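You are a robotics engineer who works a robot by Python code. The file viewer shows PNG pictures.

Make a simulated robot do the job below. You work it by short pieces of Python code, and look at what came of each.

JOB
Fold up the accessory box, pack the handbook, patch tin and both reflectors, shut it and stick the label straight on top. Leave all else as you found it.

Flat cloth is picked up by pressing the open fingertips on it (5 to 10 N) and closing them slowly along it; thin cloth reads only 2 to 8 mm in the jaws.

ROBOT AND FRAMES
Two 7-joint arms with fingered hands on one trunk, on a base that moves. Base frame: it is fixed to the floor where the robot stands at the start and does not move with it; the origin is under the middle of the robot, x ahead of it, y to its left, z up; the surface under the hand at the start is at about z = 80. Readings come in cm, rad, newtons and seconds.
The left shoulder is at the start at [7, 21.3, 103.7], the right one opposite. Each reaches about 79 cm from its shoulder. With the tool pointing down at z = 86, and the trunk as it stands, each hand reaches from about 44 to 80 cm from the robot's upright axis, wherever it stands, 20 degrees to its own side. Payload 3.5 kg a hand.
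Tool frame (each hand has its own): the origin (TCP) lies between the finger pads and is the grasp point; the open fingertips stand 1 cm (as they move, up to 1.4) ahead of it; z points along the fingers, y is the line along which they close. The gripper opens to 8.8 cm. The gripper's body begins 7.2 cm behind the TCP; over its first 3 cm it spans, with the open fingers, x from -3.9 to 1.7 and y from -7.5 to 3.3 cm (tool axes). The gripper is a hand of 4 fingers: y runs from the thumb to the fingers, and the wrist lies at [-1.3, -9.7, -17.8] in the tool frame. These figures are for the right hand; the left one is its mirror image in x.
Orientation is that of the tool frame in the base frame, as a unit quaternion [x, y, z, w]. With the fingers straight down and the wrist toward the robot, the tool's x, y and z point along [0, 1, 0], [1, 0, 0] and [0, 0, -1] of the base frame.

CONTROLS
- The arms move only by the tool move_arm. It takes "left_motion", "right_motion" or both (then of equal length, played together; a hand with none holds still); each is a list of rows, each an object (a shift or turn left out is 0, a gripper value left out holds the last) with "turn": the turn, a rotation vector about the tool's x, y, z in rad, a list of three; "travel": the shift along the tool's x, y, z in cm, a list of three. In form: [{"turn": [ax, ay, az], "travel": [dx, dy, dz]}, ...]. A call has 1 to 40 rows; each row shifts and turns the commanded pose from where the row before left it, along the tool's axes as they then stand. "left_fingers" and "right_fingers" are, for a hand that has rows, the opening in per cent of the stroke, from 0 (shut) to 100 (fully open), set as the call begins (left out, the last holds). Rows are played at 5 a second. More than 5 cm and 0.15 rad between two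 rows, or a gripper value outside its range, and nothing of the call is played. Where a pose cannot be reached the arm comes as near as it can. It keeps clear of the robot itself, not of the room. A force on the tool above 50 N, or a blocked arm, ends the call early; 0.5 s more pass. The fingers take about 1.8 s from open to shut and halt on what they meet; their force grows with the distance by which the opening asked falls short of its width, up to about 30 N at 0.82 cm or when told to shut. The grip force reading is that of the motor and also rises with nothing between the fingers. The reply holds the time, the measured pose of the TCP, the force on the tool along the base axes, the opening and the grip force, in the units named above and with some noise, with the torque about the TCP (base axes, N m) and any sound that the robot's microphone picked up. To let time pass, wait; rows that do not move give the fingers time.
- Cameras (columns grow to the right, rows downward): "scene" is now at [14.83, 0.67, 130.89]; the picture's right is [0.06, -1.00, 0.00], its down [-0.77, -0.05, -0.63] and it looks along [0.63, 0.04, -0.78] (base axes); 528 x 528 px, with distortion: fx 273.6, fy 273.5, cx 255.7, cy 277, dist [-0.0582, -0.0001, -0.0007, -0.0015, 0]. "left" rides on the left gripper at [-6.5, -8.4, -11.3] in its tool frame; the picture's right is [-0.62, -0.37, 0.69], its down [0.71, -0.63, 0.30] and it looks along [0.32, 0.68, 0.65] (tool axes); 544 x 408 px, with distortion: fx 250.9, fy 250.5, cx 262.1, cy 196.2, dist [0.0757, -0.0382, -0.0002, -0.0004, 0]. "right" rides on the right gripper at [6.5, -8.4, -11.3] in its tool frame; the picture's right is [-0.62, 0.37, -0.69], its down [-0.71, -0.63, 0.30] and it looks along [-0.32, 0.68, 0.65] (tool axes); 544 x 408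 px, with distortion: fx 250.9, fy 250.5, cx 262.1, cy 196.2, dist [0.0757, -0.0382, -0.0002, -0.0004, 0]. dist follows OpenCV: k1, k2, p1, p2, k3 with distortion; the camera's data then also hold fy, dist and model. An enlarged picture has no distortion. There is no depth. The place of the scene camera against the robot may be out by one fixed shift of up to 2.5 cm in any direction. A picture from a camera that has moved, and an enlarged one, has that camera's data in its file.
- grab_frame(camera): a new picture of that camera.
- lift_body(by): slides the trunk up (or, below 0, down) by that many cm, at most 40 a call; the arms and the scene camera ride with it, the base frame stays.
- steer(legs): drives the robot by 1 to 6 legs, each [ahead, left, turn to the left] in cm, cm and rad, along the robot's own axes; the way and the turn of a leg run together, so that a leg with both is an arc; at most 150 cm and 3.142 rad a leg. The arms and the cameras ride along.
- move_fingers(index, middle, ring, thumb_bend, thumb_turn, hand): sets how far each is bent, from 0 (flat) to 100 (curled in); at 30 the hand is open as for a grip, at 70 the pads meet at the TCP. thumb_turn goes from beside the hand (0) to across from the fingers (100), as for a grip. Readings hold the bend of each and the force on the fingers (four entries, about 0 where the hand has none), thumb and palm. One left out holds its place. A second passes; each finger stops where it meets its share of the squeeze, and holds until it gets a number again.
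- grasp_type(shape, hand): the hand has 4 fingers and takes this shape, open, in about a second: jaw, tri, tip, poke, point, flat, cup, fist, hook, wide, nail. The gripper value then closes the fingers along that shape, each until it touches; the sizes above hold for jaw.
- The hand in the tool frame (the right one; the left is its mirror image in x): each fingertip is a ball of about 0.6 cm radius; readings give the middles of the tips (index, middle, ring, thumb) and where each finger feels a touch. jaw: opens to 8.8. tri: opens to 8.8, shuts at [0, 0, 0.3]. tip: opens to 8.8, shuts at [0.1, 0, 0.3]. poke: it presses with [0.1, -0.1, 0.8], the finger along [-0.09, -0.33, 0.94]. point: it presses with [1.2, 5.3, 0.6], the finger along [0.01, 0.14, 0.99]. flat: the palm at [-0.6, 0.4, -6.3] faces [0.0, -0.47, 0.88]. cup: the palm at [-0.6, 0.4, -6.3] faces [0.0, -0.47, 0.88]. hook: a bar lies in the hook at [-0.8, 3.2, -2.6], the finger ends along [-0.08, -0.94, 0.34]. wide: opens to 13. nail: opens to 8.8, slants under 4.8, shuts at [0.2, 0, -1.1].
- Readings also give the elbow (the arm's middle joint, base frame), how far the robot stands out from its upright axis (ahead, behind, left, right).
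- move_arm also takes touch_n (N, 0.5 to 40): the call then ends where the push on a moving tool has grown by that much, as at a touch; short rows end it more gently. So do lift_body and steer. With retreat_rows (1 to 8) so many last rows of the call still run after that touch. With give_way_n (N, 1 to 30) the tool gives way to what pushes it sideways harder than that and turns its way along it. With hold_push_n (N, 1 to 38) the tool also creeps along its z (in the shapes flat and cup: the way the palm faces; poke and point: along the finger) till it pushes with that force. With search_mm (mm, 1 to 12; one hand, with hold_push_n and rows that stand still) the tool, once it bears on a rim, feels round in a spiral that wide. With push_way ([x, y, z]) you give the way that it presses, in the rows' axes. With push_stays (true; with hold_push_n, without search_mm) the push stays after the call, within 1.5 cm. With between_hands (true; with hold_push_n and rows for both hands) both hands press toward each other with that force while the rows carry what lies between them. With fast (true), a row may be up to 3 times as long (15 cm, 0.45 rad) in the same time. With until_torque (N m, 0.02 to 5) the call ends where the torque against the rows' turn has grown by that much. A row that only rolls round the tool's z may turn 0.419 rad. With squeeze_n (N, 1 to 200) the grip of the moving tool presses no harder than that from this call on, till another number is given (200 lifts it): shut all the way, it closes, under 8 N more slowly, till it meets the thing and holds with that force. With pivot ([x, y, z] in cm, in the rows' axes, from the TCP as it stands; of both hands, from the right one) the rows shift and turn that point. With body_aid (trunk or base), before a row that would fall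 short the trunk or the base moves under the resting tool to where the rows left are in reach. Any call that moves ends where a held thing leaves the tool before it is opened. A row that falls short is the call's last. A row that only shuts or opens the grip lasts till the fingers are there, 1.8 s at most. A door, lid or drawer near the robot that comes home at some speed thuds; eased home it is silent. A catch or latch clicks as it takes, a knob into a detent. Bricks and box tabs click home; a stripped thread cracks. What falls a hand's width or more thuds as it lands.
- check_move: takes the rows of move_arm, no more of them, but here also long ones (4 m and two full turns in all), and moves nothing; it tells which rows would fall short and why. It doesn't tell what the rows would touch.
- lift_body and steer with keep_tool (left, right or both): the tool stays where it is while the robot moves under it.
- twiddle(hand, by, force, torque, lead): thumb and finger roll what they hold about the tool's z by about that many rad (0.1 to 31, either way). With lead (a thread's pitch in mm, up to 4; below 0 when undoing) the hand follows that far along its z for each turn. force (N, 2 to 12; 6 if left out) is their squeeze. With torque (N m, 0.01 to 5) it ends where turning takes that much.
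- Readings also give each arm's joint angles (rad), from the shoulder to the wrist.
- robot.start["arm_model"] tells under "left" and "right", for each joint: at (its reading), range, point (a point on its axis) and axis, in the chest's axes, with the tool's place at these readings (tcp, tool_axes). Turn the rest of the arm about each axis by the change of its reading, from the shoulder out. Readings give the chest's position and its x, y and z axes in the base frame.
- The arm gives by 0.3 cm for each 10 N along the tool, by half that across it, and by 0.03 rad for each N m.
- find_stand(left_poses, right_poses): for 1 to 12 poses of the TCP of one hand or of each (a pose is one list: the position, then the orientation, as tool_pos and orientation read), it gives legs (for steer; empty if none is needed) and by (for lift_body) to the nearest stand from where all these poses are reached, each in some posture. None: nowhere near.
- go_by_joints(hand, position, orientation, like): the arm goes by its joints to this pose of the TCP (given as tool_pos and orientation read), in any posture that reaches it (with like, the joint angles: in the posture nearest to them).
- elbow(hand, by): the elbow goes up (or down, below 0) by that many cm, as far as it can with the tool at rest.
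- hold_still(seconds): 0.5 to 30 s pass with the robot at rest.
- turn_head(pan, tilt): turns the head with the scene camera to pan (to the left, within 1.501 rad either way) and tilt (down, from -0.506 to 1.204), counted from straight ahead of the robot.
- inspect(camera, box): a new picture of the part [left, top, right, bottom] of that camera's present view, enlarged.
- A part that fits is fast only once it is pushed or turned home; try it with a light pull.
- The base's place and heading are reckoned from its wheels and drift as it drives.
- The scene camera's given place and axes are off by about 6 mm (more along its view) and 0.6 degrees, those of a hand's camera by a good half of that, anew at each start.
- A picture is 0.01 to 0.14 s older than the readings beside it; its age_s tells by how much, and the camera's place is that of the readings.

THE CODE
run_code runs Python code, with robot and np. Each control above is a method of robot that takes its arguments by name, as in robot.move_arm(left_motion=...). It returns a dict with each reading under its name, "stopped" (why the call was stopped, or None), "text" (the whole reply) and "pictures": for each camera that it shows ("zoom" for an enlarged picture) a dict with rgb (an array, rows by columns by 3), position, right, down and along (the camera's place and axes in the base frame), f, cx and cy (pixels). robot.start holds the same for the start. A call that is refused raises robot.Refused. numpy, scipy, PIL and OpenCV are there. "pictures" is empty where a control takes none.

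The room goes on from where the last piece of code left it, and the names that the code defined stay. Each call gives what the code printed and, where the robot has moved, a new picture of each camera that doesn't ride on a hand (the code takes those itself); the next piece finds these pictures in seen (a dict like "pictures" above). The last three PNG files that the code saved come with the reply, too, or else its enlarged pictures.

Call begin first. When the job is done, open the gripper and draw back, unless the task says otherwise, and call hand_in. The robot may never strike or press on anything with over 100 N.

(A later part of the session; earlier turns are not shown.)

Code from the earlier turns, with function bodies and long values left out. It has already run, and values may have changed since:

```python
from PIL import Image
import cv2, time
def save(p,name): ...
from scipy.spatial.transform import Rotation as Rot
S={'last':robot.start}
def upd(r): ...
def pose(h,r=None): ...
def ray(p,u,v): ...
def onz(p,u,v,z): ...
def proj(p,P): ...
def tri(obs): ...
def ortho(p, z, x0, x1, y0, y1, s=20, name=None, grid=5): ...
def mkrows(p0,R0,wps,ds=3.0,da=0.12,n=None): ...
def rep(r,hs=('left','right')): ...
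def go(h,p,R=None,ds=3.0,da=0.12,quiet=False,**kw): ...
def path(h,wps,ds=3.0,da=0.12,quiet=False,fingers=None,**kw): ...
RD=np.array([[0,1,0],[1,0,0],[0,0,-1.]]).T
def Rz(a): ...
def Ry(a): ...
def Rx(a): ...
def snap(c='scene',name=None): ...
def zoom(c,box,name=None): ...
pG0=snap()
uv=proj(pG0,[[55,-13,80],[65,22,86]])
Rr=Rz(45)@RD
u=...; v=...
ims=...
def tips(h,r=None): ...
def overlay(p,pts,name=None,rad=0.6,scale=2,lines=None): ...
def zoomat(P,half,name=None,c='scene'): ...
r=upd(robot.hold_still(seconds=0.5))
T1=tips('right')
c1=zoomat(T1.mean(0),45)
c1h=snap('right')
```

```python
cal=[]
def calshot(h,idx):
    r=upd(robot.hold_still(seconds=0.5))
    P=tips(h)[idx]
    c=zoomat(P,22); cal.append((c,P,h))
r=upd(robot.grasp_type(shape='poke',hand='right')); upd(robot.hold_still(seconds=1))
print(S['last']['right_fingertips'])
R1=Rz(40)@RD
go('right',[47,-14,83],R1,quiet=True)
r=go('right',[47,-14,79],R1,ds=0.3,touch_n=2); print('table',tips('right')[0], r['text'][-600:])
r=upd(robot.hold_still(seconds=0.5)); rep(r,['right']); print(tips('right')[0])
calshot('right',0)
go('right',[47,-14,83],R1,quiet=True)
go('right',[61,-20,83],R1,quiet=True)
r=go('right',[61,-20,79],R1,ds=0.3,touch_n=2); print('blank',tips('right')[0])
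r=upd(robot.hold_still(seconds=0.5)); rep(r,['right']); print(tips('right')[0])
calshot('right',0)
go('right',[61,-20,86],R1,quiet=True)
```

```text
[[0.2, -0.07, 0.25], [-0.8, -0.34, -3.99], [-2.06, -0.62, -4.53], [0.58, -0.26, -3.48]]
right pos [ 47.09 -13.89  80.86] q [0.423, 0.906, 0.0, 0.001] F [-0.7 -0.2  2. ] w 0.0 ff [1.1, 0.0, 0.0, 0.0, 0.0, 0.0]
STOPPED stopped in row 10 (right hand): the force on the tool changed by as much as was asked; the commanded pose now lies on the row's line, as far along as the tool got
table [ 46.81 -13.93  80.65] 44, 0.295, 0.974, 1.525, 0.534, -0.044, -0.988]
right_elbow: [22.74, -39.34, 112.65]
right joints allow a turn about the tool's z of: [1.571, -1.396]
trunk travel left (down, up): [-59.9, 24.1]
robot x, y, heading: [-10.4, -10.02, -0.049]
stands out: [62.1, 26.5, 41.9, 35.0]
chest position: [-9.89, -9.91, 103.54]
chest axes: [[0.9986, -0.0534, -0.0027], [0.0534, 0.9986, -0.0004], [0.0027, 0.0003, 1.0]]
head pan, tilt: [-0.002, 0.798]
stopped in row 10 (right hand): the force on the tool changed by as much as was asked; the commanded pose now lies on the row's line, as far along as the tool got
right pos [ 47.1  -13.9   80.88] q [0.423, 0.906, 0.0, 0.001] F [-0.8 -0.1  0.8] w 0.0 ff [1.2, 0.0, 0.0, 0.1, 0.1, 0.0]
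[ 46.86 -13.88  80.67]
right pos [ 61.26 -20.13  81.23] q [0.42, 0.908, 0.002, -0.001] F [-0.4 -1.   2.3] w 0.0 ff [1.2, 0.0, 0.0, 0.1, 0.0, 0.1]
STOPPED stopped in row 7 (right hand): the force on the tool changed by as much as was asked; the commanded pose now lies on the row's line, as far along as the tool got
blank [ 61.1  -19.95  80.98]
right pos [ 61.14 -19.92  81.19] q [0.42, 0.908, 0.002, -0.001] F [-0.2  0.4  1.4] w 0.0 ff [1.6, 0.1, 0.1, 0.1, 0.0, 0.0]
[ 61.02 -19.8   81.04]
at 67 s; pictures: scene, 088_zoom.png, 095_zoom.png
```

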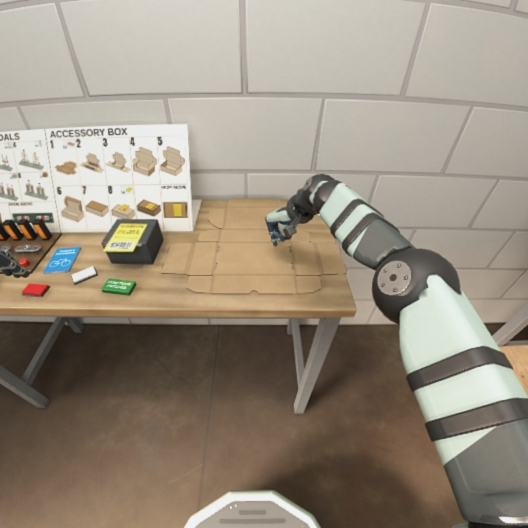

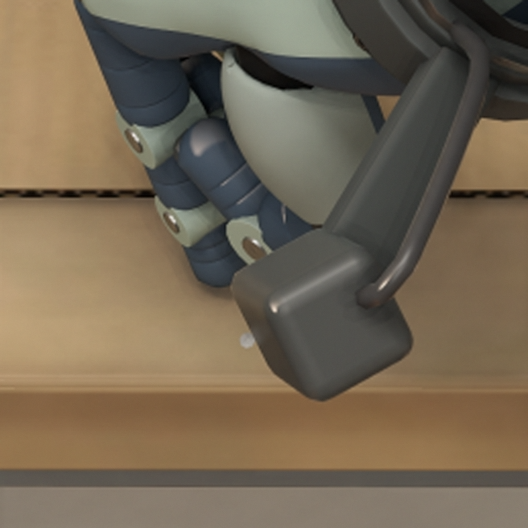

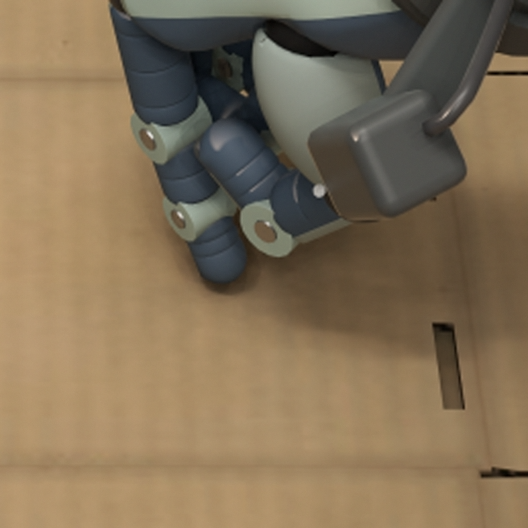

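```python
R1=Rz(55)@RD
for P in [[58,-5,86],[60,-32,86],[40,-12,96],[33,-14,108]]:
    go('right',P,R1); calshot('right',0)
go('right',[45,-35,98],Rz(30)@RD)
r=upd(robot.grasp_type(shape='poke',hand='left'))
L1=Rz(-55)@RD
go('left',[40,12,98],Rz(-20)@RD)
for P in [[45,0,92],[58,-12,86],[50,-10,84]]:
    go('left',P,L1); calshot('left',0)
ims=[]
for c,P,h in cal:
    im=overlay(c,[P],scale=1); ims.append(im[114:414,114:414]); print(P,proj(c,[P]))
Image.fromarray(cv2.resize(np.vstack([np.hstack(ims[i:i+3]) for i in (0,3,6)]),None,fx=1,fy=1)).save('a.png')
```

```text
right pos [58.61 -9.09 86.17] q [0.336, 0.942, 0.0, 0.001] F [-0.3 -0.5 -0.2] w 0.0 ff [0.0, 0.0, 0.0, 0.1, 0.0, 0.0]
  > right hand out of reach, approached as far as the arm can: row 5 (row 5: the arm is stretched; short by 1.7 cm and 0.035 rad)
right pos [ 59.61 -28.39  85.81] q [0.306, 0.952, 0.001, 0.0] F [ 0.3 -0.1 -0.3] w 0.0 ff [0.0, 0.0, 0.1, 0.0, 0.1, 0.0]
  > right hand out of reach, approached as far as the arm can: row 7 (row 7: the arm is stretched; short by 1.0 cm and 0.0 rad)
right pos [ 39.92 -12.02  96.11] q [0.303, 0.953, 0.001, 0.001] F [ 0.4  0.6 -0.1] w 0.0 ff [0.1, 0.0, 0.1, 0.1, 0.0, 0.0]
right pos [ 32.98 -13.73 108.04] q [0.3, 0.954, 0.0, 0.001] F [ 0.   0.  -1.7] w 0.0 ff [0.1, 0.1, 0.0, 0.0, 0.0, 0.0]
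right pos [ 45.29 -35.14  97.81] q [0.499, 0.867, -0.002, 0.0] F [0.1 1.3 0. ] w 0.0 ff [0.0, 0.0, 0.0, 0.0, 0.0, 0.1]
left pos [40.04 12.06 98.09] q [0.819, 0.574, 0.001, 0.0] F [ 0.7 -0.5  0.3] w 0.01 ff [0.0, 0.0, 0.0, 0.0, 0.0, 0.1]
left pos [44.69 -0.07 92.12] q [0.953, 0.302, -0.002, 0.001] F [0.  0.  0.5] w 0.01 ff [0.1, 0.0, 0.1, 0.0, 0.1, 0.0]
left pos [ 58.23 -12.23  86.08] q [0.954, 0.301, 0.0, -0.002] F [ 0.2 -0.6 -0.3] w 0.01 ff [0.0, 0.0, 0.0, 0.0, 0.0, 0.0]
left pos [49.88 -9.99 84.11] q [0.953, 0.301, 0.002, -0.002] F [-0.5  0.1  0.3] w 0.01 ff [0.1, 0.1, 0.0, 0.1, 0.0, 0.0]
[ 46.92 -13.73  80.7 ] [[271.76 268.4 ]]
[ 61.15 -19.77  81.02] [[267.74 273.14]]
[58.54 -8.83 85.98] [[275.82 271.18]]
[ 59.51 -28.18  85.58] [[272.43 266.53]]
[ 39.82 -11.82  95.89] [[267.81 268.85]]
[ 32.86 -13.52 107.83] [[266.46 269.53]]
[44.48 -0.09 91.95] [[266.54 272.61]]
[ 58.07 -12.23  85.86] [[272.73 264.85]]
[ 49.72 -10.04  83.92] [[264.91 271.36]]
at 92 s; pictures: scene, a.png
```

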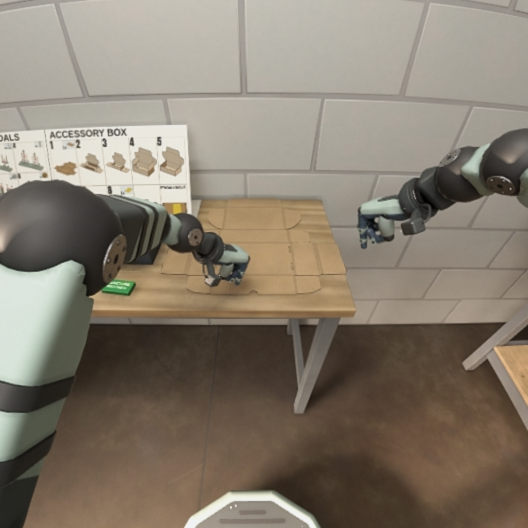

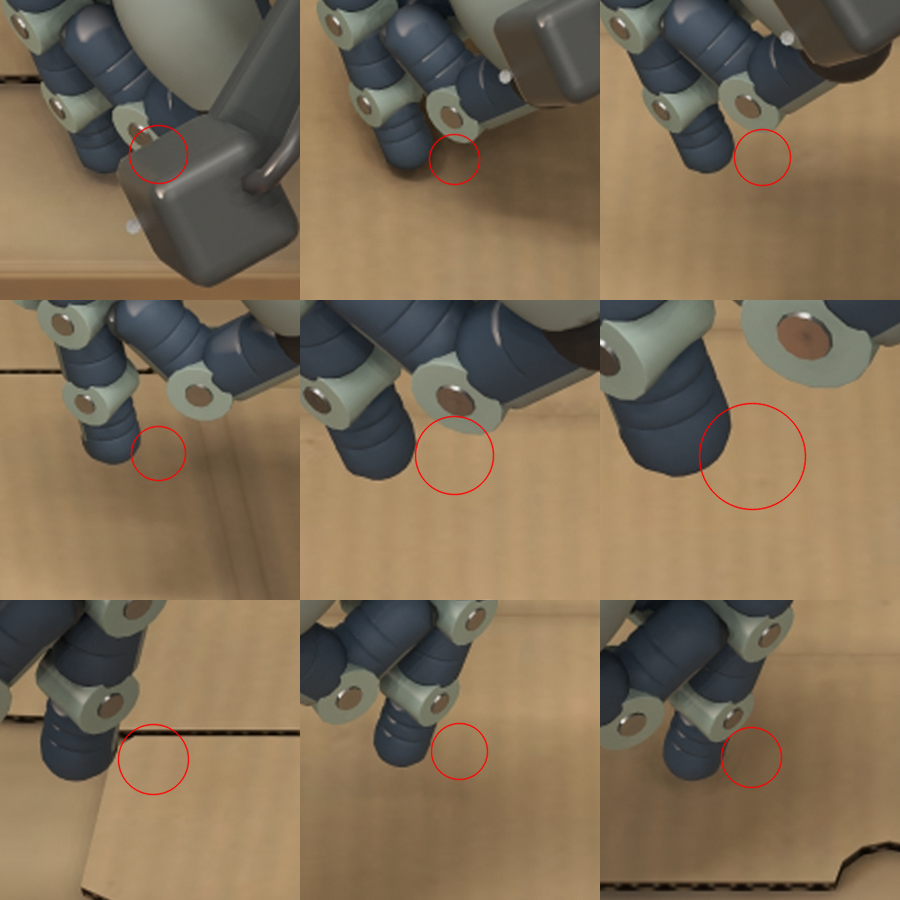

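```python
from scipy.optimize import least_squares
obs=[(219,260),(219,260),(220,260),(227,250),(192,257),(192,239),(192,259),(216,254),(206,265)]
def corr(p,x,heading=None):
    q=dict(p); 
    hd=S['last']['robot x, y, heading'][2] if heading is None else heading
    q['position']=np.array(p['position'])+Rz(np.degrees(hd))@x[:3]
    C=np.stack([p['right'],p['down'],p['along']],1)@Rot.from_rotvec(x[3:]).as_matrix()
    q['right'],q['down'],q['along']=C.T
    return q
def res(x):
    o=[]
    for (c,P,h),uv in zip(cal,obs):
        q=corr(c,x); d=np.linalg.norm(P-q['position'])
        o+=list((proj(q,[P])[0]-uv)*d/c['f']/0.08)
    return np.r_[o,x[:3]/1.5,x[3:]/0.008]
sol=least_squares(res,np.zeros(6)); XC=sol.x; print(XC[:3],np.degrees(XC[3:])); print((sol.fun[:18]*0.08).reshape(-1,2))
def snap(c='scene',name=None):
    p=robot.grab_frame(camera=c)['pictures'][c]
    if name: save(p,name)
    return corr(p,XC) if c=='scene' else p
def zoom(c,box,name=None):
    p=robot.inspect(camera=c,box=[int(b) for b in box])['pictures']['zoom']
    if name: save(p,name)
    return corr(p,XC) if c=='scene' else p
go('left',[42,18,96],Rz(-20)@RD)
p=zoomat([68,-14,80],100)
ortho(p,80.35,40,100,-44,16,s=20,name='a.png'); pB=p
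```

```text
[ 0.41 -0.69 -0.82] [0.06 0.36 0.17]
[[-0.03  0.03]
 [ 0.    0.03]
 [-0.03 -0.04]
 [-0.01  0.04]
 [ 0.12 -0.04]
 [-0.08  0.02]
 [-0.01  0.05]
 [ 0.03 -0.04]
 [ 0.02 -0.05]]
left pos [41.99 18.31 95.73] q [0.821, 0.571, -0.003, 0.002] F [0.3 0.9 0. ] w 0.01 ff [0.0, 0.0, 0.0, 0.0, 0.0, 0.0]
at 94 s; pictures: scene, a.png
```

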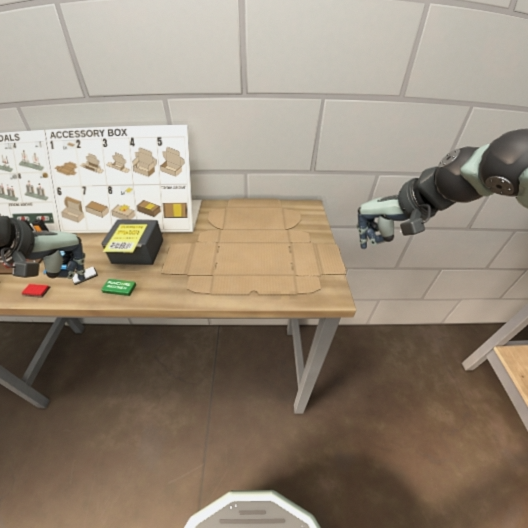

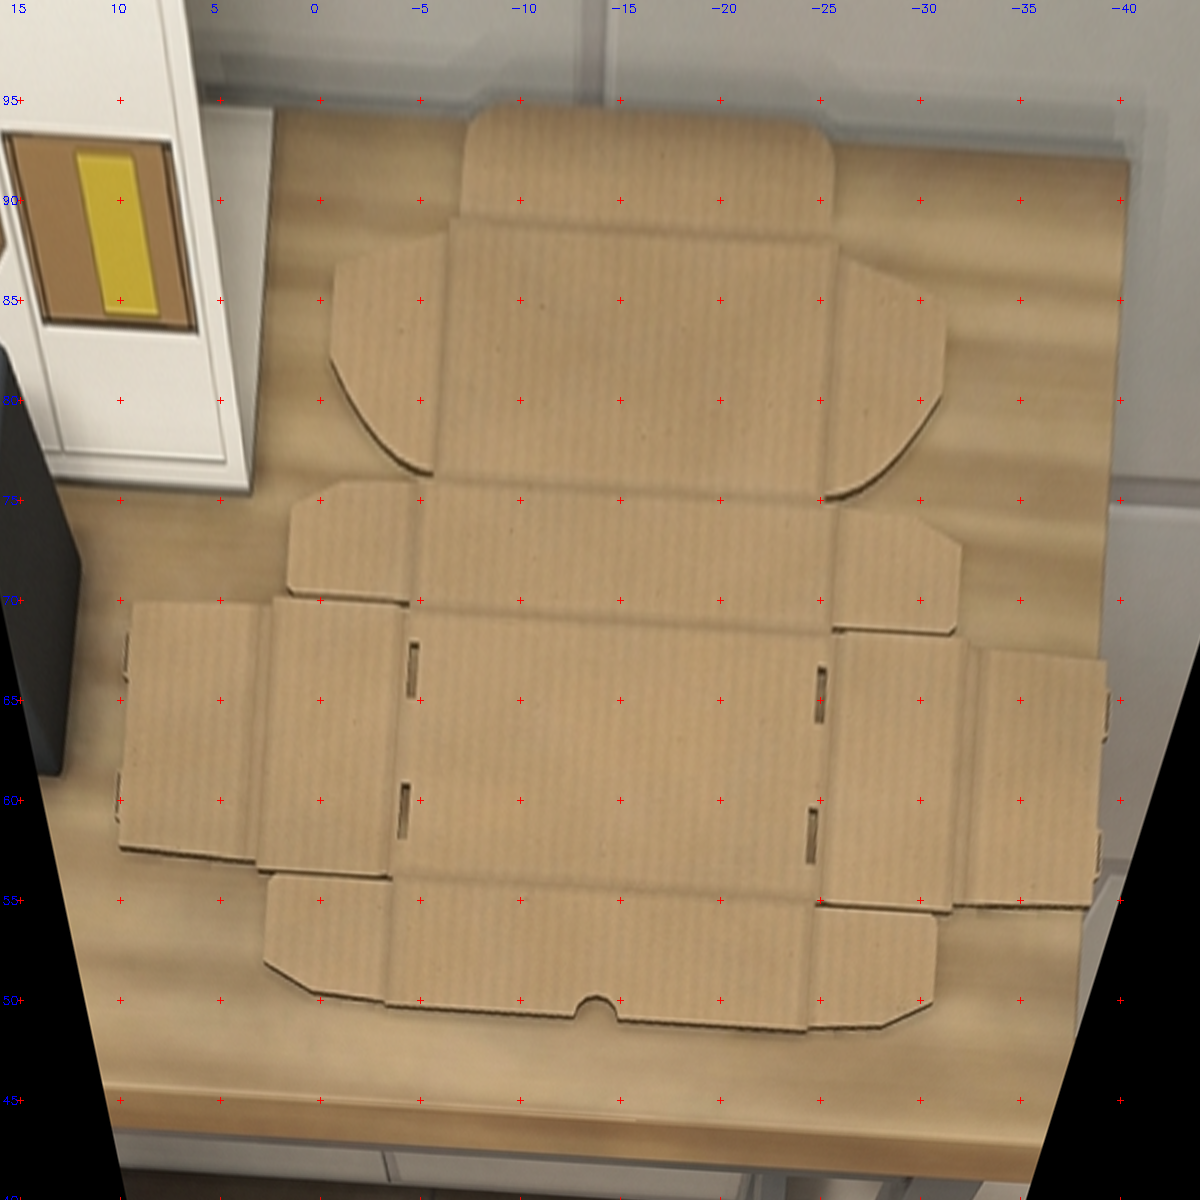

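```python
B={'c':np.array([62.35,-14.59,80.05]),'a':-3.5}
def W(u,v,w=0): return B['c']+Rz(B['a'])@np.array([u,v,w],float)
def toB(P): return (np.array(P)-B['c'])@Rz(B['a'])
def orthoB(p,w,u0,u1,v0,v1,s=20,name=None,grid=5):
    q=dict(p); Rb=Rz(B['a'])
    q['position']=toB(p['position'])
    for k in ('right','down','along'): q[k]=np.array(p[k])@Rb
    return ortho(q,w,u0,u1,v0,v1,s,name,grid)
p=zoomat(W(0,12),48); orthoB(p,0.3,-15,15,0,27,s=36,name='a.png',grid=2)
p=zoomat(W(0,-12),48); orthoB(p,0.3,-15,15,-27,0,s=36,name='b.png',grid=2)
p=zoomat(W(20,0),56); orthoB(p,0.3,10,35,-19,19,s=30,name='c.png',grid=2)
```

```text
at 94 s; pictures: a.png, b.png, c.png
```

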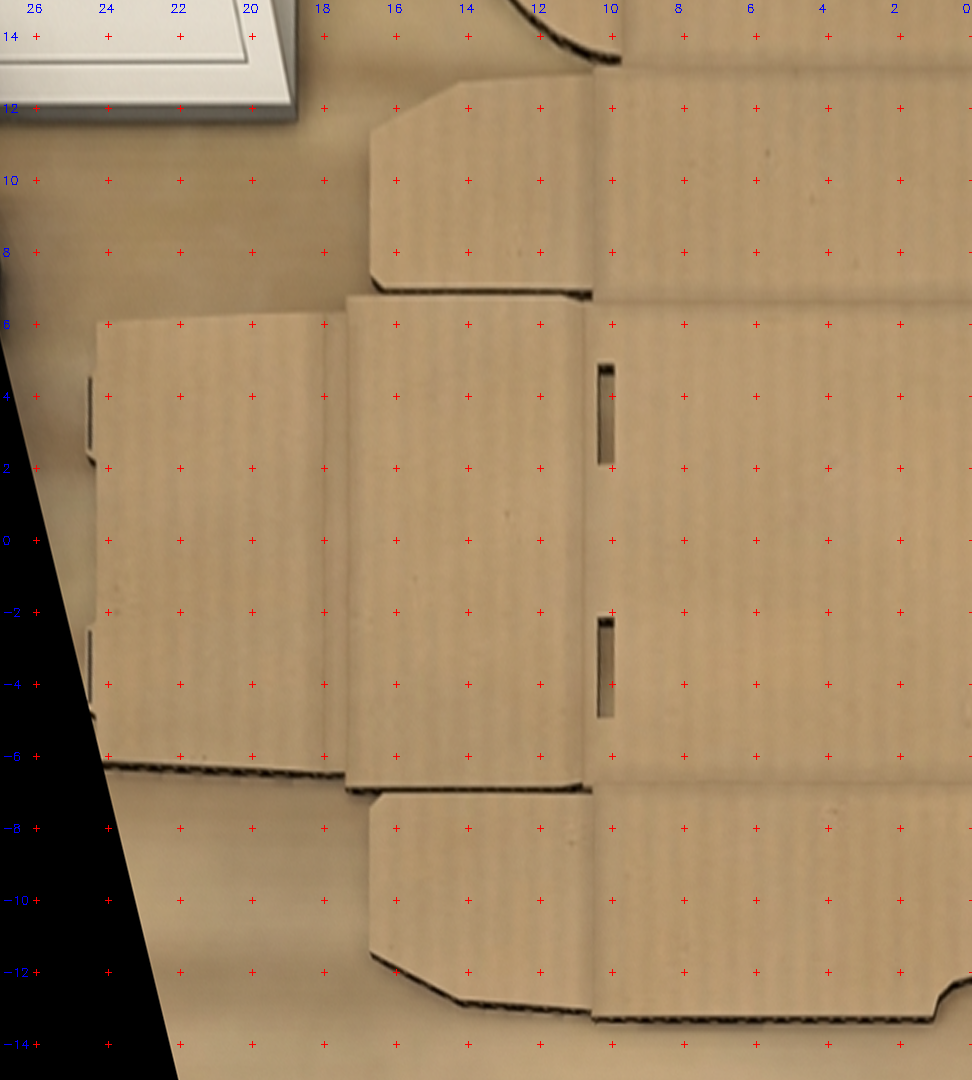

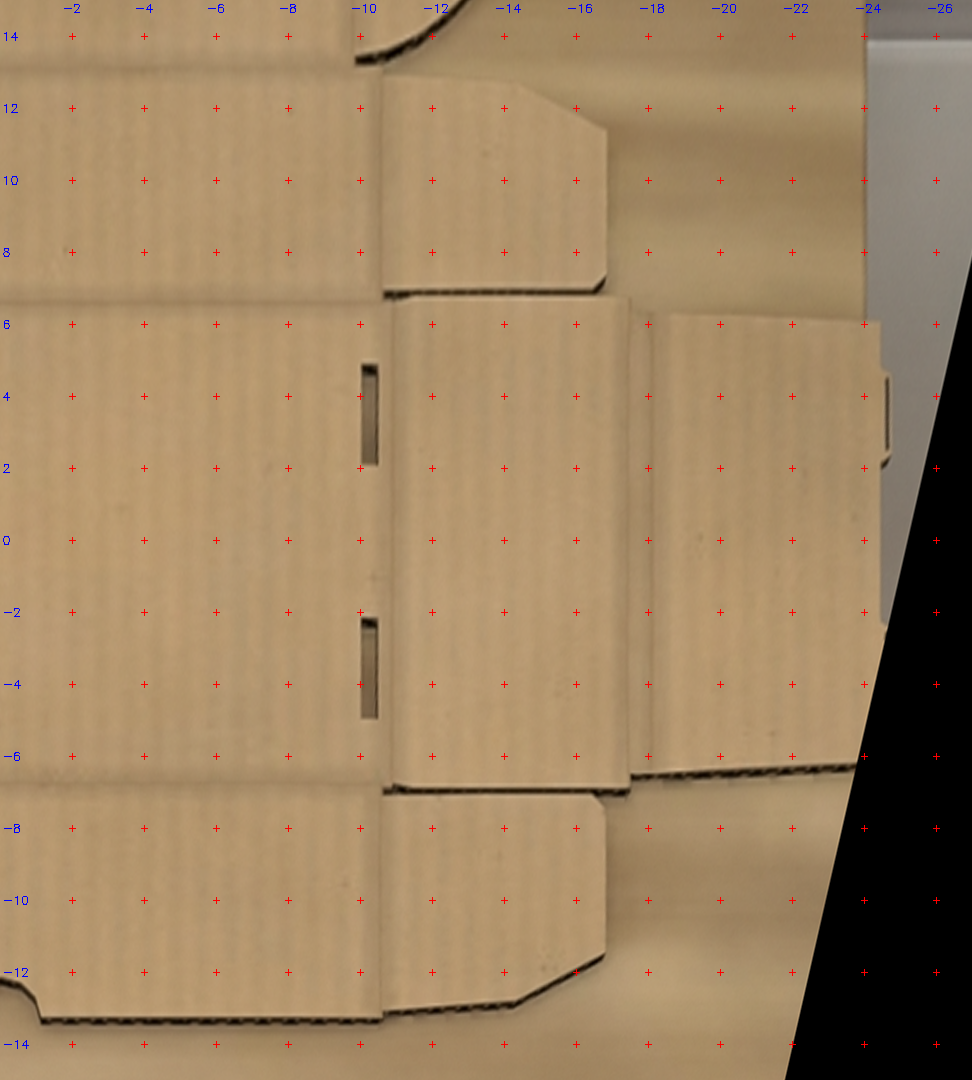

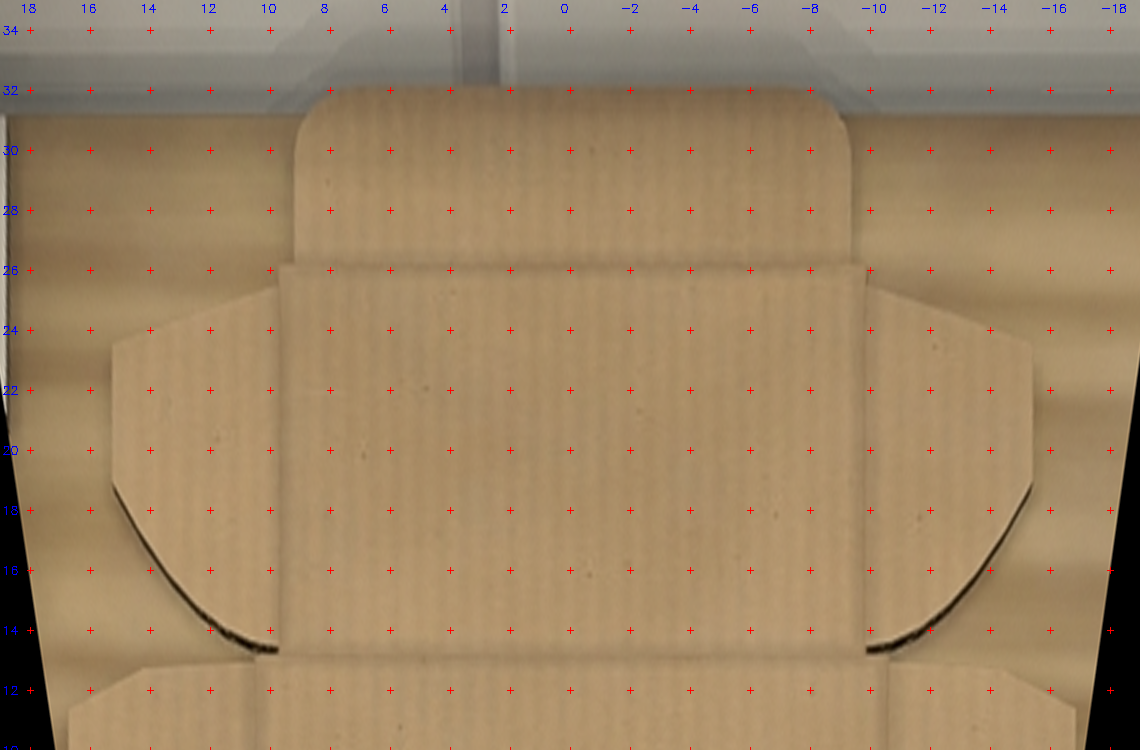

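```python
r=upd(robot.grasp_type(shape='nail',hand='right'))
Rv=Rz(-3)@Ry(-35)@Rz(80)@RD
r=go('right',[32,-14,106],Rv)
def still(h,n=3,**kw):
    a={h+'_motion':[{'turn':[0,0,0],'travel':[0,0,0]}]*n}
    if 'fingers' in kw: a[h+'_fingers']=kw.pop('fingers')
    return upd(robot.move_arm(**a,**kw))
ims=[]
for f in [60,45,25,0]:
    r=still('right',5,fingers=f); print(f,r['right_width'],r['right_bend'],r['right_fingertips'])
    p=zoomat(pose('right')[0]+[0,0,1.5],45); ims.append(np.asarray(p['rgb']))
Image.fromarray(np.vstack([np.hstack(ims[:2]),np.hstack(ims[2:])])).save('a.png')
```

```text
right pos [ 32.07 -13.87 106.17] q [0.111, 0.948, 0.019, 0.299] F [ 0.  -0.4  0.2] w 7.85 ff [0.0, 0.1, 0.0, 0.0, 0.0, 0.0]
60 5.4 [51.0, 93.0, 96.0, 38.0, 100.0] [[-0.04, 3.24, -0.69], [-0.66, -0.35, -3.98], [-2.03, -0.62, -4.66], [-0.02, -3.17, -0.83]]
45 3.97 [60.0, 93.0, 95.0, 39.0, 100.0] [[0.12, 2.52, -0.98], [-0.66, -0.35, -3.98], [-2.12, -0.52, -4.52], [0.0, -2.6, -1.13]]
25 2.28 [71.0, 93.0, 95.0, 50.0, 100.0] [[0.22, 1.68, -1.1], [-0.76, -0.31, -3.89], [-2.03, -0.69, -4.66], [0.08, -1.77, -1.11]]
0 0.0 [76.0, 98.0, 100.0, 55.0, 100.0] [[0.4, 0.16, -1.08], [-0.69, -0.3, -4.61], [-2.15, -0.66, -5.19], [0.11, -0.43, -1.19]]
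at 106 s; pictures: scene, a.png
```

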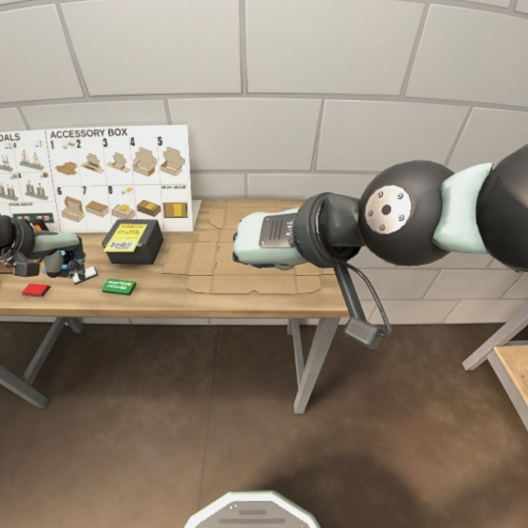

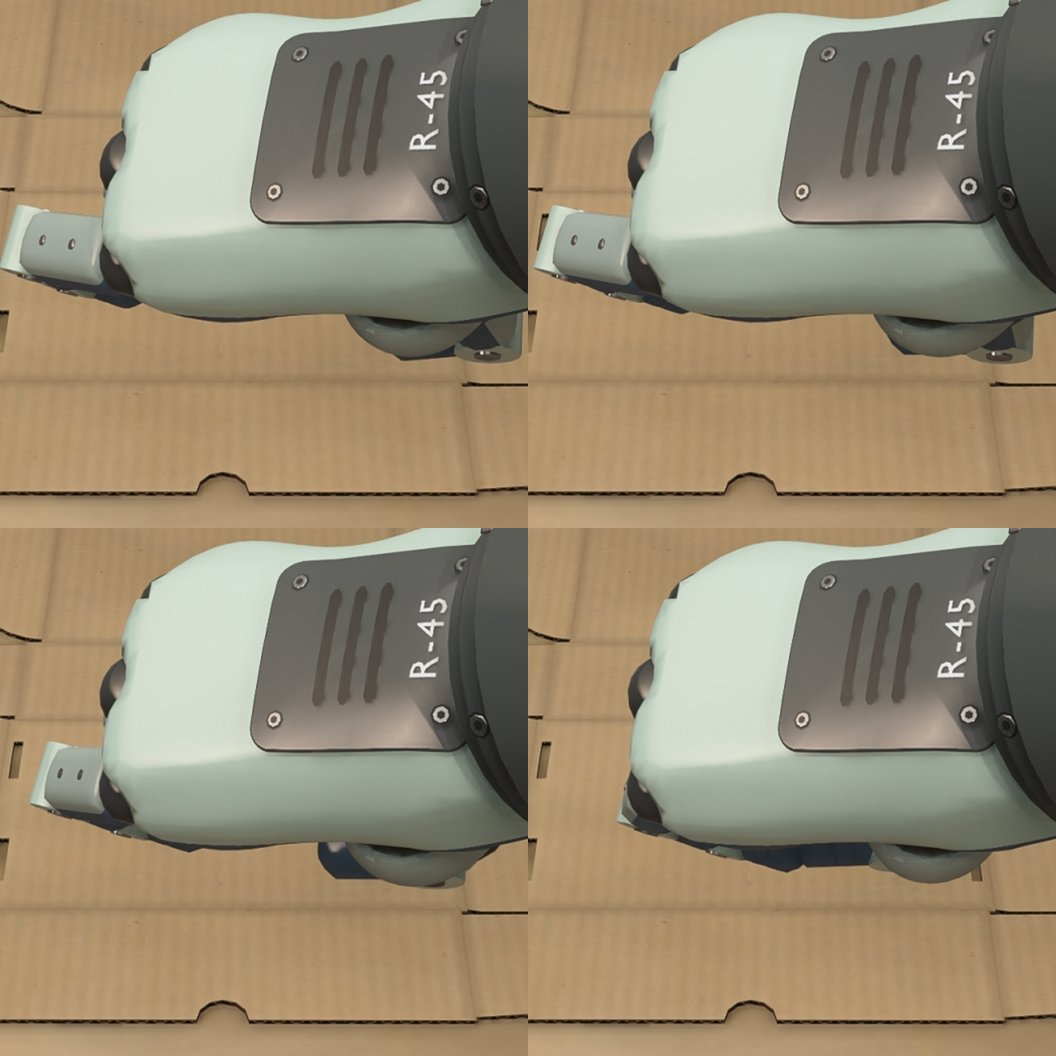

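```python
Rv=Rz(-3)@Ry(35)@Rz(75)@RD
r=go('right',[33,-12,103],Rv)
ims=[]
for f in [100,55,30,0]:
    r=still('right',6,fingers=f); r=upd(robot.hold_still(seconds=0.7)); print(f,r['right_width'],r['right_bend'],r['right_fingertips'])
    p=zoomat(pose('right')[0]+[0,0,2],48); ims.append(overlay(p,tips('right')[[0,3]],scale=1))
Image.fromarray(np.vstack([np.hstack(ims[:2]),np.hstack(ims[2:])])).save('a.png')
```

```text
right pos [ 33.11 -12.07 103.13] q [0.147, 0.941, -0.03, -0.302] F [ 1.3 -0.5  0.1] w 0.0 ff [0.1, 0.0, 0.0, 0.1, 0.1, 0.1]
100 7.83 [31.0, 93.0, 95.0, 33.0, 97.0] [[-0.03, 4.86, 0.22], [-0.72, -0.38, -3.8], [-2.14, -0.59, -4.6], [-0.01, -5.07, 0.05]]
55 4.86 [55.0, 93.0, 95.0, 38.0, 100.0] [[0.14, 2.94, -1.03], [-0.74, -0.29, -3.99], [-2.14, -0.59, -4.6], [-0.04, -3.1, -1.18]]
30 2.65 [69.0, 93.0, 95.0, 50.0, 100.0] [[0.09, 1.97, -0.99], [-0.74, -0.29, -3.99], [-2.14, -0.59, -4.6], [0.11, -2.09, -1.11]]
0 0.0 [76.0, 100.0, 100.0, 55.0, 100.0] [[0.36, 0.13, -1.05], [-0.72, -0.17, -4.83], [-2.14, -0.41, -5.47], [0.09, -0.55, -1.21]]
at 128 s; pictures: scene, a.png
```

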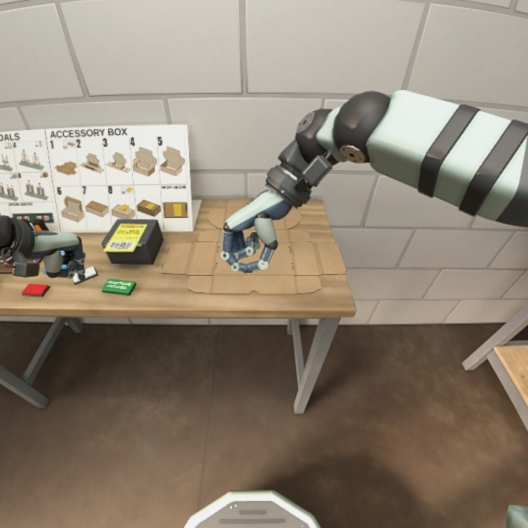

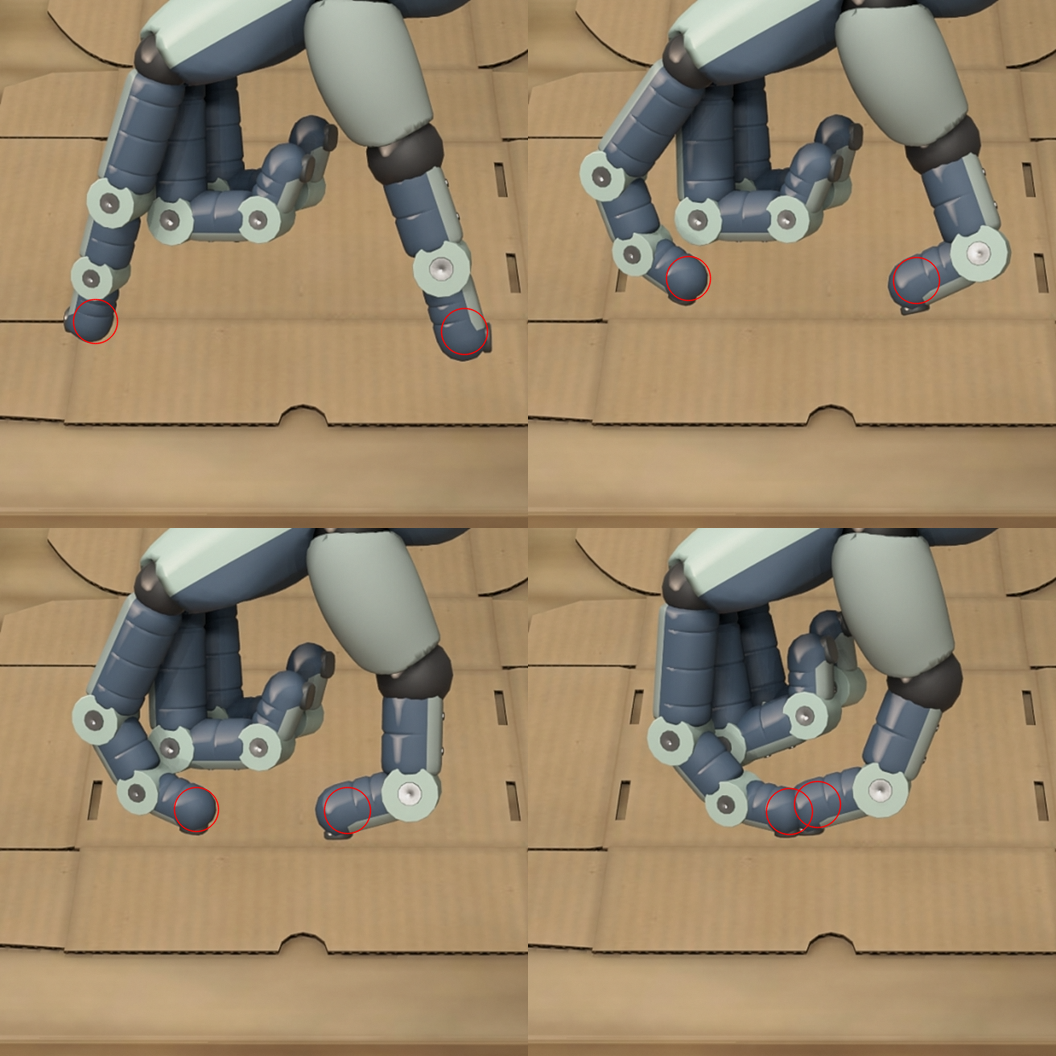

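```python
r=robot.grab_frame(camera='scene'); print([k for k in r.keys()][:12])
CMD={}
def sync(hs=('left','right'),n=4):
    rs=[upd(robot.hold_still(seconds=0.5)) for i in range(n)]
    for h in hs:
        ps=np.array([r[h+'_tool_pos'] for r in rs]); Rm=Rot.from_quat([r[h+'_orientation'] for r in rs]).mean().as_matrix()
        CMD[h]=(ps.mean(0),Rm)
    return rs
rs=sync(n=8)
for h in ('left','right'): print(np.array([r[h+'_tool_pos'] for r in rs]).std(0), CMD[h][0], np.array([r[h+'_contact_force'] for r in rs]).mean(0), np.array([r[h+'_contact_force'] for r in rs]).std(0))
def applyrows(h,rows):
    p,R=CMD[h]; p=p.copy()
    for w in rows:
        p=p+R@np.array(w['travel']); R=R@Rot.from_rotvec(w['turn']).as_matrix()
    CMD[h]=(p,R)
def nrows(p,R,p1,R1,ds,da):
    R1=R if R1 is None else R1
    return max(1,int(np.ceil(max(np.linalg.norm(np.array(p1)-p)/ds,Rot.from_matrix(R.T@R1).magnitude()/da)-1e-6)))
def mv(L=None,R=None,ds=3.0,da=0.12,lf=None,rf=None,quiet=False,**kw):
    # L,R: lists of (pos,Rot) waypoints (equal length if both)
    W_={h:w for h,w in (('left',L),('right',R)) if w is not None}
    rows={h:[] for h in W_}; cur={h:CMD[h] for h in W_}
    for i in range(len(next(iter(W_.values())))):
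        n=max(nrows(*cur[h],*W_[h][i],ds,da) for h in W_)
        for h in W_:
            p1,R1=W_[h][i]; R1=cur[h][1] if R1 is None else R1
            rows[h]+=mkrows(*cur[h],[(p1,R1)],n=n); cur[h]=(np.array(p1,float),R1)
    N=len(next(iter(rows.values())))
    for k in range(0,N,40):
        a={h+'_motion':rows[h][k:k+40] for h in W_}
        if lf is not None: a['left_fingers']=lf
        if rf is not None: a['right_fingers']=rf
        r=upd(robot.move_arm(**a,**kw))
        bad=bool(r.get('stopped')) or 'out of reach' in r['text'] or 'hold_push_n' in kw or 'give_way_n' in kw
        for h in W_:
            if bad: CMD[h]=pose(h)
            else: applyrows(h,rows[h][k:k+40])
        if r.get('stopped') or 'out of reach' in r['text']: break
    if not quiet:
        rep(r,list(W_))
        for h in W_: print('   err',h,pose(h)[0]-CMD[h][0],'B',toB(pose(h)[0]))
    return r
def chk(h,wps):
    rows=mkrows(*CMD[h],wps,n=1)
    r=robot.check_move(**{h+'_motion':rows}); return r['text']
def at(P,R,tip): return (np.array(P,float)-R@np.array(tip,float),R)
def RB(yaw=0,pitch=0,roll=0): # tool down, pitched up by pitch (fingers forward), rolled, then yawed, in box frame
    return Rz(B['a']+yaw)@Ry(-pitch)@Rx(roll)@RD
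upd(robot.grasp_type(shape='poke',hand='right'))
mv(L=[(W(-17,22,14),RB(-40))],R=[(W(-17,-20,14),RB(40))])
r=upd(robot.steer(legs=[[5,-1,-0.012]])); print(r['robot x, y, heading']); sync()
```

```text
['stopped', 'text', 'taken', 'pictures']
[0. 0. 0.] [42.05 18.38 95.69] [ 0.18 -0.14  0.  ] [0.43 0.35 0.44]
[0. 0. 0.] [ 33.09 -12.08 103.14] [0.26 0.   0.03] [0.54 0.43 0.51]
left pos [46.89  8.32 94.01] q [0.918, 0.396, 0.003, 0.001] F [-1.1  0.9  0.5] w 0.01 ff [0.0, 0.1, 0.0, 0.1, 0.1, 0.1]
right pos [ 44.   -33.9   94.08] q [0.451, 0.893, 0.003, -0.001] F [-0.2  0.7  0.2] w 0.0 ff [0.0, 0.0, 0.0, 0.0, 0.1, 0.0]
   err left [ 0.17 -0.09 -0.04] B [-16.83  21.92  13.96]
   err right [-0.16 -0.39  0.03] B [-17.14 -20.39  14.03]
[-5.27, -11.52, -0.062]
at 142 s; pictures: scene
```

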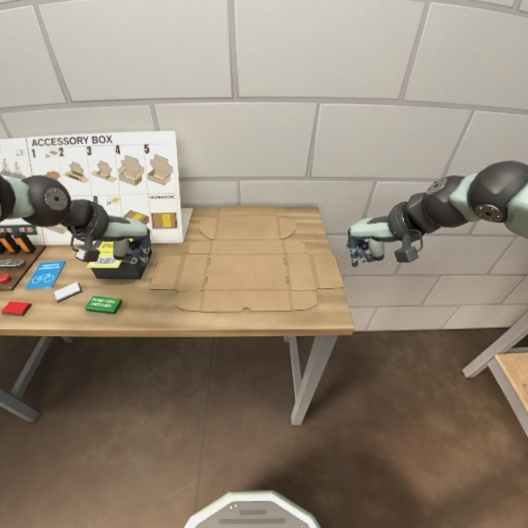

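```python
B0=dict(B); B0['c']=B['c']+Rz(B['a'])@np.array([-0.02,-0.04,0]); B=dict(B0)
SL=[(3.5,10.2),(-3.5,10.2),(3.5,-10.2),(-3.5,-10.2)]
REF=[orthoB(pB,0.3,u-2,u+2,v-1,v+1,s=20,grid=0) for u,v in SL]
def reg(p,use=(0,1,2,3),m=2.0,apply=True):
    got=[];src=[]
    for i in use:
        u,v=SL[i]
        im=orthoB(p,0.3,u-2-m,u+2+m,v-1-m,v+1+m,s=20,grid=0)
        sc=cv2.matchTemplate(cv2.cvtColor(im,cv2.COLOR_RGB2GRAY),cv2.cvtColor(REF[i],cv2.COLOR_RGB2GRAY),cv2.TM_CCOEFF_NORMED)
        _,mx,_,loc=cv2.minMaxLoc(sc)
        g=(u+m-loc[1]/20,v+m-loc[0]/20); print('slot',i,round(mx,2),np.array(g)-(u,v))
        if mx>0.5: got.append(g); src.append((u,v))
    if apply and len(got)>=2: fitB(src,got)
def fitB(src,got):
    src=np.array(src,float); got=np.array(got,float)
    a=src-src.mean(0); b=got-got.mean(0)
    th=np.degrees(np.arctan2((a[:,0]*b[:,1]-a[:,1]*b[:,0]).sum(),(a*b).sum()))
    t=got.mean(0)-Rz(th)[:2,:2]@src.mean(0)
    B['c']=W(t[0],t[1]); B['a']+=th; print('B',B, 'moved',t,round(th,2))
def sync(hs=('left','right')):
    upd(robot.hold_still(seconds=0.5))
    for h in hs: CMD[h]=pose(h)
_mv=mv
def mv(L=None,R=None,blend=0.4,**kw):
    r=_mv(L,R,**kw)
    for h,w in (('left',L),('right',R)):
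        if w is not None and np.linalg.norm(r[h+'_contact_force'])<2 and max(r[h+'_finger forces'])<0.6:
            p,Rm=CMD[h]; p1,R1=pose(h)
            CMD[h]=(p+blend*(p1-p),Rm@Rot.from_rotvec(blend*Rot.from_matrix(Rm.T@R1).as_rotvec()).as_matrix())
    return r
p=zoomat(W(0,0),70); reg(p)
PKR=[0.2,-0.07,0.25]; PKL=[-0.2,-0.07,0.25]
RL=RB(-45); RR=RB(45)
mv(L=[at(W(-2,7.5,5),RL,PKL)],R=[at(W(-2,-7.5,5),RR,PKR)])
print(S['last']['left_fingertips'],S['last']['right_fingertips'])
mv(L=[at(W(-2,7.5,1.3),RL,PKL)],R=[at(W(-2,-7.5,1.3),RR,PKR)])
```

```text
slot 0 0.95 [-0.1  0. ]
slot 1 0.95 [-0.05  0.05]
slot 2 0.96 [-0.05  0.05]
slot 3 0.96 [-0.05  0.05]
B {'c': array([ 62.27, -14.59,  80.05]), 'a': np.float64(-3.4586757461463566)} moved [-0.06  0.04] 0.04
left pos [61.34 -6.98 85.51] q [0.935, 0.353, 0.0, 0.002] F [-0.4 -1.   0.2] w 0.01 ff [0.0, 0.0, 0.0, 0.0, 0.0, 0.0]
right pos [ 59.95 -22.    85.3 ] q [0.409, 0.913, -0.002, 0.0] F [-0.7  0.1  0.3] w 0.0 ff [0.0, 0.0, 0.0, 0.1, 0.0, 0.0]
   err left [ 0.42 -0.08  0.21] B [-1.38  7.54  5.46]
   err right [-0.05  0.06 -0.  ] B [-1.87 -7.54  5.25]
[[-0.17, -0.08, 0.18], [0.72, -0.25, -3.93], [2.11, -0.55, -4.52], [-0.47, -0.31, -3.43]] [[0.16, 0.04, 0.12], [-0.76, -0.26, -3.88], [-2.07, -0.65, -4.58], [0.53, -0.14, -3.51]]
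left pos [60.93 -6.95 81.71] q [0.936, 0.353, 0.001, 0.003] F [ 0.3 -0.4 -0.5] w 0.01 ff [0.0, 0.0, 0.1, 0.0, 0.0, 0.1]
right pos [ 60.   -22.02  81.69] q [0.409, 0.913, -0.001, 0.0] F [ 0.3 -0.6  0.3] w 0.0 ff [0.1, 0.0, 0.1, 0.1, 0.0, 0.0]
   err left [ 0.01 -0.05  0.11] B [-1.8   7.54  1.66]
   err right [-0.    0.04  0.09] B [-1.81 -7.56  1.64]
at 145 s; pictures: scene, 191_zoom.png
```

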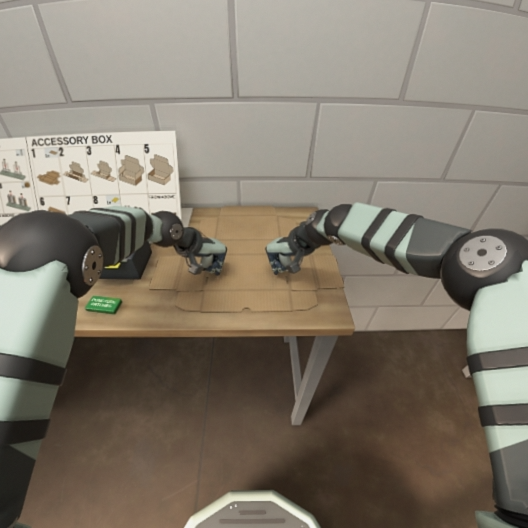

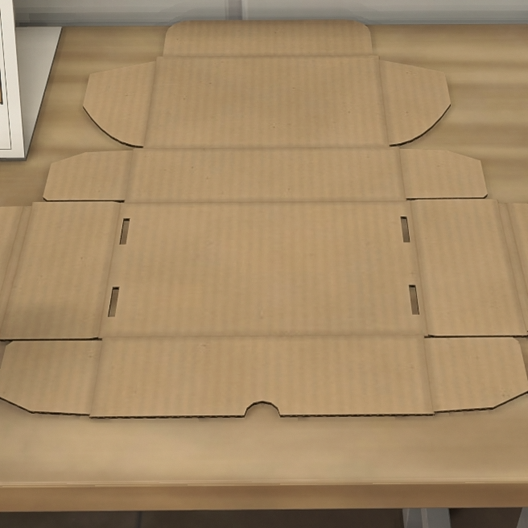

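```python
T=dict(B)
def WT(u,v,w=0): return T['c']+Rz(T['a'])@np.array([u,v,w],float)
def toT(P): return (np.array(P)-T['c'])@Rz(T['a'])
Z=[{'turn':[0,0,0],'travel':[0,0,0]}]
r=upd(robot.move_arm(left_motion=Z*8,right_motion=Z*8,hold_push_n=4)); rep(r)
for h in CMD: CMD[h]=(pose(h)[0],CMD[h][1])
print(toB(tips('left')[0]),toB(tips('right')[0]))
d=Rz(B['a'])@np.array([-9.2,-2,0])
r=mv(L=[(CMD['left'][0]+d,None)],R=[(CMD['right'][0]+d,None)],ds=0.6,hold_push_n=4)
print(toB(tips('left')[0]),toB(tips('right')[0]))
B['c']=B['c']+d
p=zoomat(W(0,0),80); reg(p)
```

```text
left pos [60.86 -6.57 81.17] q [0.936, 0.352, 0.001, 0.004] F [-0.8  0.1  5.2] w 0.01 ff [5.1, 0.1, 0.1, 0.0, 0.0, 0.0]
right pos [ 59.88 -22.21  81.22] q [0.411, 0.911, 0.003, 0.001] F [-0.4  0.4  3.7] w 0.0 ff [4.5, 0.0, 0.0, 0.0, 0.1, 0.0]
[-1.99  7.76  0.8 ] [-1.89 -7.51  0.9 ]
left pos [51.48 -8.3  81.29] q [0.935, 0.354, 0.001, 0.002] F [ 2.  -0.5  3.3] w 0.01 ff [4.5, 0.1, 0.0, 0.0, 0.0, 0.0]
right pos [ 50.69 -23.5   81.17] q [0.411, 0.911, 0.001, 0.0] F [ 0.7  0.6 -0.9] w 0.0 ff [0.1, 0.0, 0.0, 0.0, 0.1, 0.0]
   err left [0. 0. 0.] B [-11.15   5.63   1.24]
   err right [0. 0. 0.] B [-11.02  -9.59   1.12]
[-11.18   5.31   0.97] [-11.22  -9.55   0.96]
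slot 0 0.24 [-1.1   1.55]
slot 1 0.38 [0.15 1.3 ]
slot 2 0.37 [-1.15 -1.9 ]
slot 3 0.36 [ 0.1  -1.65]
at 151 s; pictures: scene, 198_zoom.png
```

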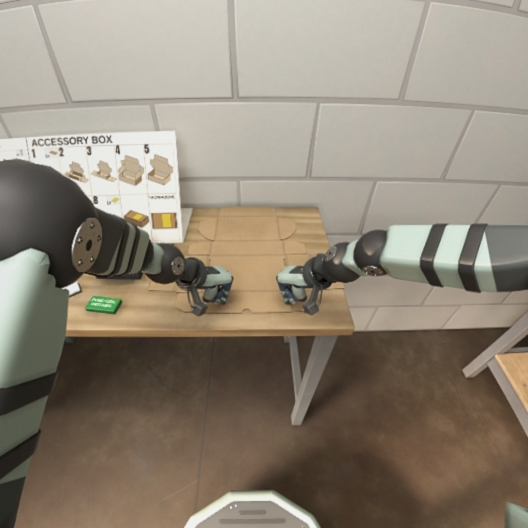

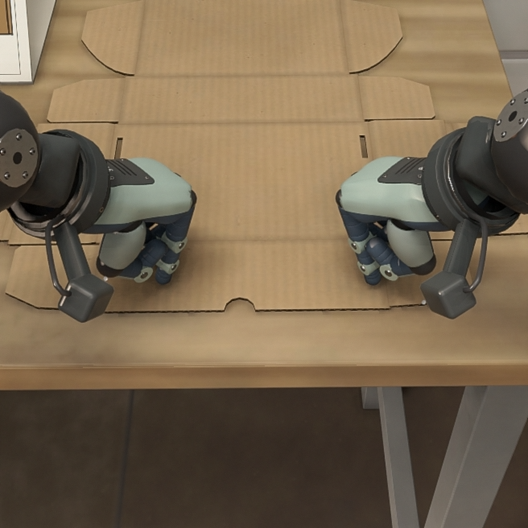

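```python
B['c']=B['c']-d
mv(L=[(CMD['left'][0]+[0,0,5],RL)],R=[(CMD['right'][0]+[0,0,5],RR)],quiet=True)
mv(L=[(W(-14,20,12),RL)],quiet=True)
upd(robot.grasp_type(shape='jaw',hand='right')); r=still('right',6,fingers=100); print(r['right_fingertips'])
RR=RB(60)
mv(R=[(W(-1,0,4),RR)],quiet=True)
p=zoomat(W(0,0),80); reg(p)
mv(R=[(W(-1,0,1.6),RR)],quiet=True)
r=upd(robot.move_arm(right_motion=Z*8,hold_push_n=8)); rep(r,['right']); print(toB(tips('right')))
CMD['right']=(pose('right')[0],RR)
for i in range(4):
    r=mv(R=[(CMD['right'][0]+Rz(B['a'])@[-0.6,0,0],RR)],ds=0.3,hold_push_n=8)
p=zoomat(W(0,0),80); reg(p)
```

```text
[[0.48, 4.89, 0.21], [-0.83, 5.02, 0.32], [-2.33, 5.12, 0.15], [-0.03, -5.03, 0.09]]
slot 0 0.97 [-0.4  0. ]
slot 1 0.96 [-0.4  0. ]
slot 2 0.68 [-0.35  0.  ]
slot 3 0.89 [-0.3  0. ]
B {'c': array([ 61.91, -14.57,  80.05]), 'a': np.float64(-3.2701487478877946)} moved [-0.36  0.  ] 0.19
right pos [ 60.98 -14.45  81.15] q [0.286, 0.958, 0.006, 0.006] F [-1.9 -1.2  8.2] w 8.75 ff [0.0, 8.8, 0.0, 0.0, 0.1, 0.0]
[[ 1.1   4.54  0.96]
 [ 2.3   4.    0.86]
 [ 3.65  3.33  1.05]
 [-3.42 -4.31  0.94]]
right pos [ 60.48 -14.55  81.11] q [0.289, 0.957, 0.006, 0.008] F [ 1.6 -0.7  6.4] w 8.77 ff [0.0, 6.4, 0.0, 0.1, 0.3, 0.0]
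   err right [0. 0. 0.] B [-1.42 -0.07  1.06]
right pos [ 59.98 -14.51  81.22] q [0.289, 0.957, 0.002, 0.0] F [ 3.8 -0.3  7.8] w 8.77 ff [0.1, 7.6, 0.0, 0.0, 0.0, 0.1]
   err right [0. 0. 0.] B [-1.93 -0.05  1.17]
right pos [ 59.44 -14.33  81.25] q [0.289, 0.957, 0.004, 0.002] F [3.4 0.  8.4] w 8.77 ff [0.0, 8.1, 0.0, 0.1, 0.0, 0.0]
   err right [0. 0. 0.] B [-2.48  0.09  1.2 ]
right pos [ 58.91 -14.38  81.25] q [0.286, 0.958, -0.004, 0.0] F [ 4.6 -0.3  9.4] w 8.77 ff [0.0, 9.6, 0.1, 0.0, 0.1, 0.0]
   err right [0. 0. 0.] B [-3.    0.01  1.2 ]
slot 0 0.97 [-0.05  0.  ]
slot 1 0.97 [-0.05  0.  ]
slot 2 0.98 [0. 0.]
slot 3 0.95 [0. 0.]
B {'c': array([ 61.88, -14.56,  80.05]), 'a': np.float64(-3.1445111147414866)} moved [-0.02  0.  ] 0.13
at 164 s; pictures: scene, 206_zoom.png, 214_zoom.png
```

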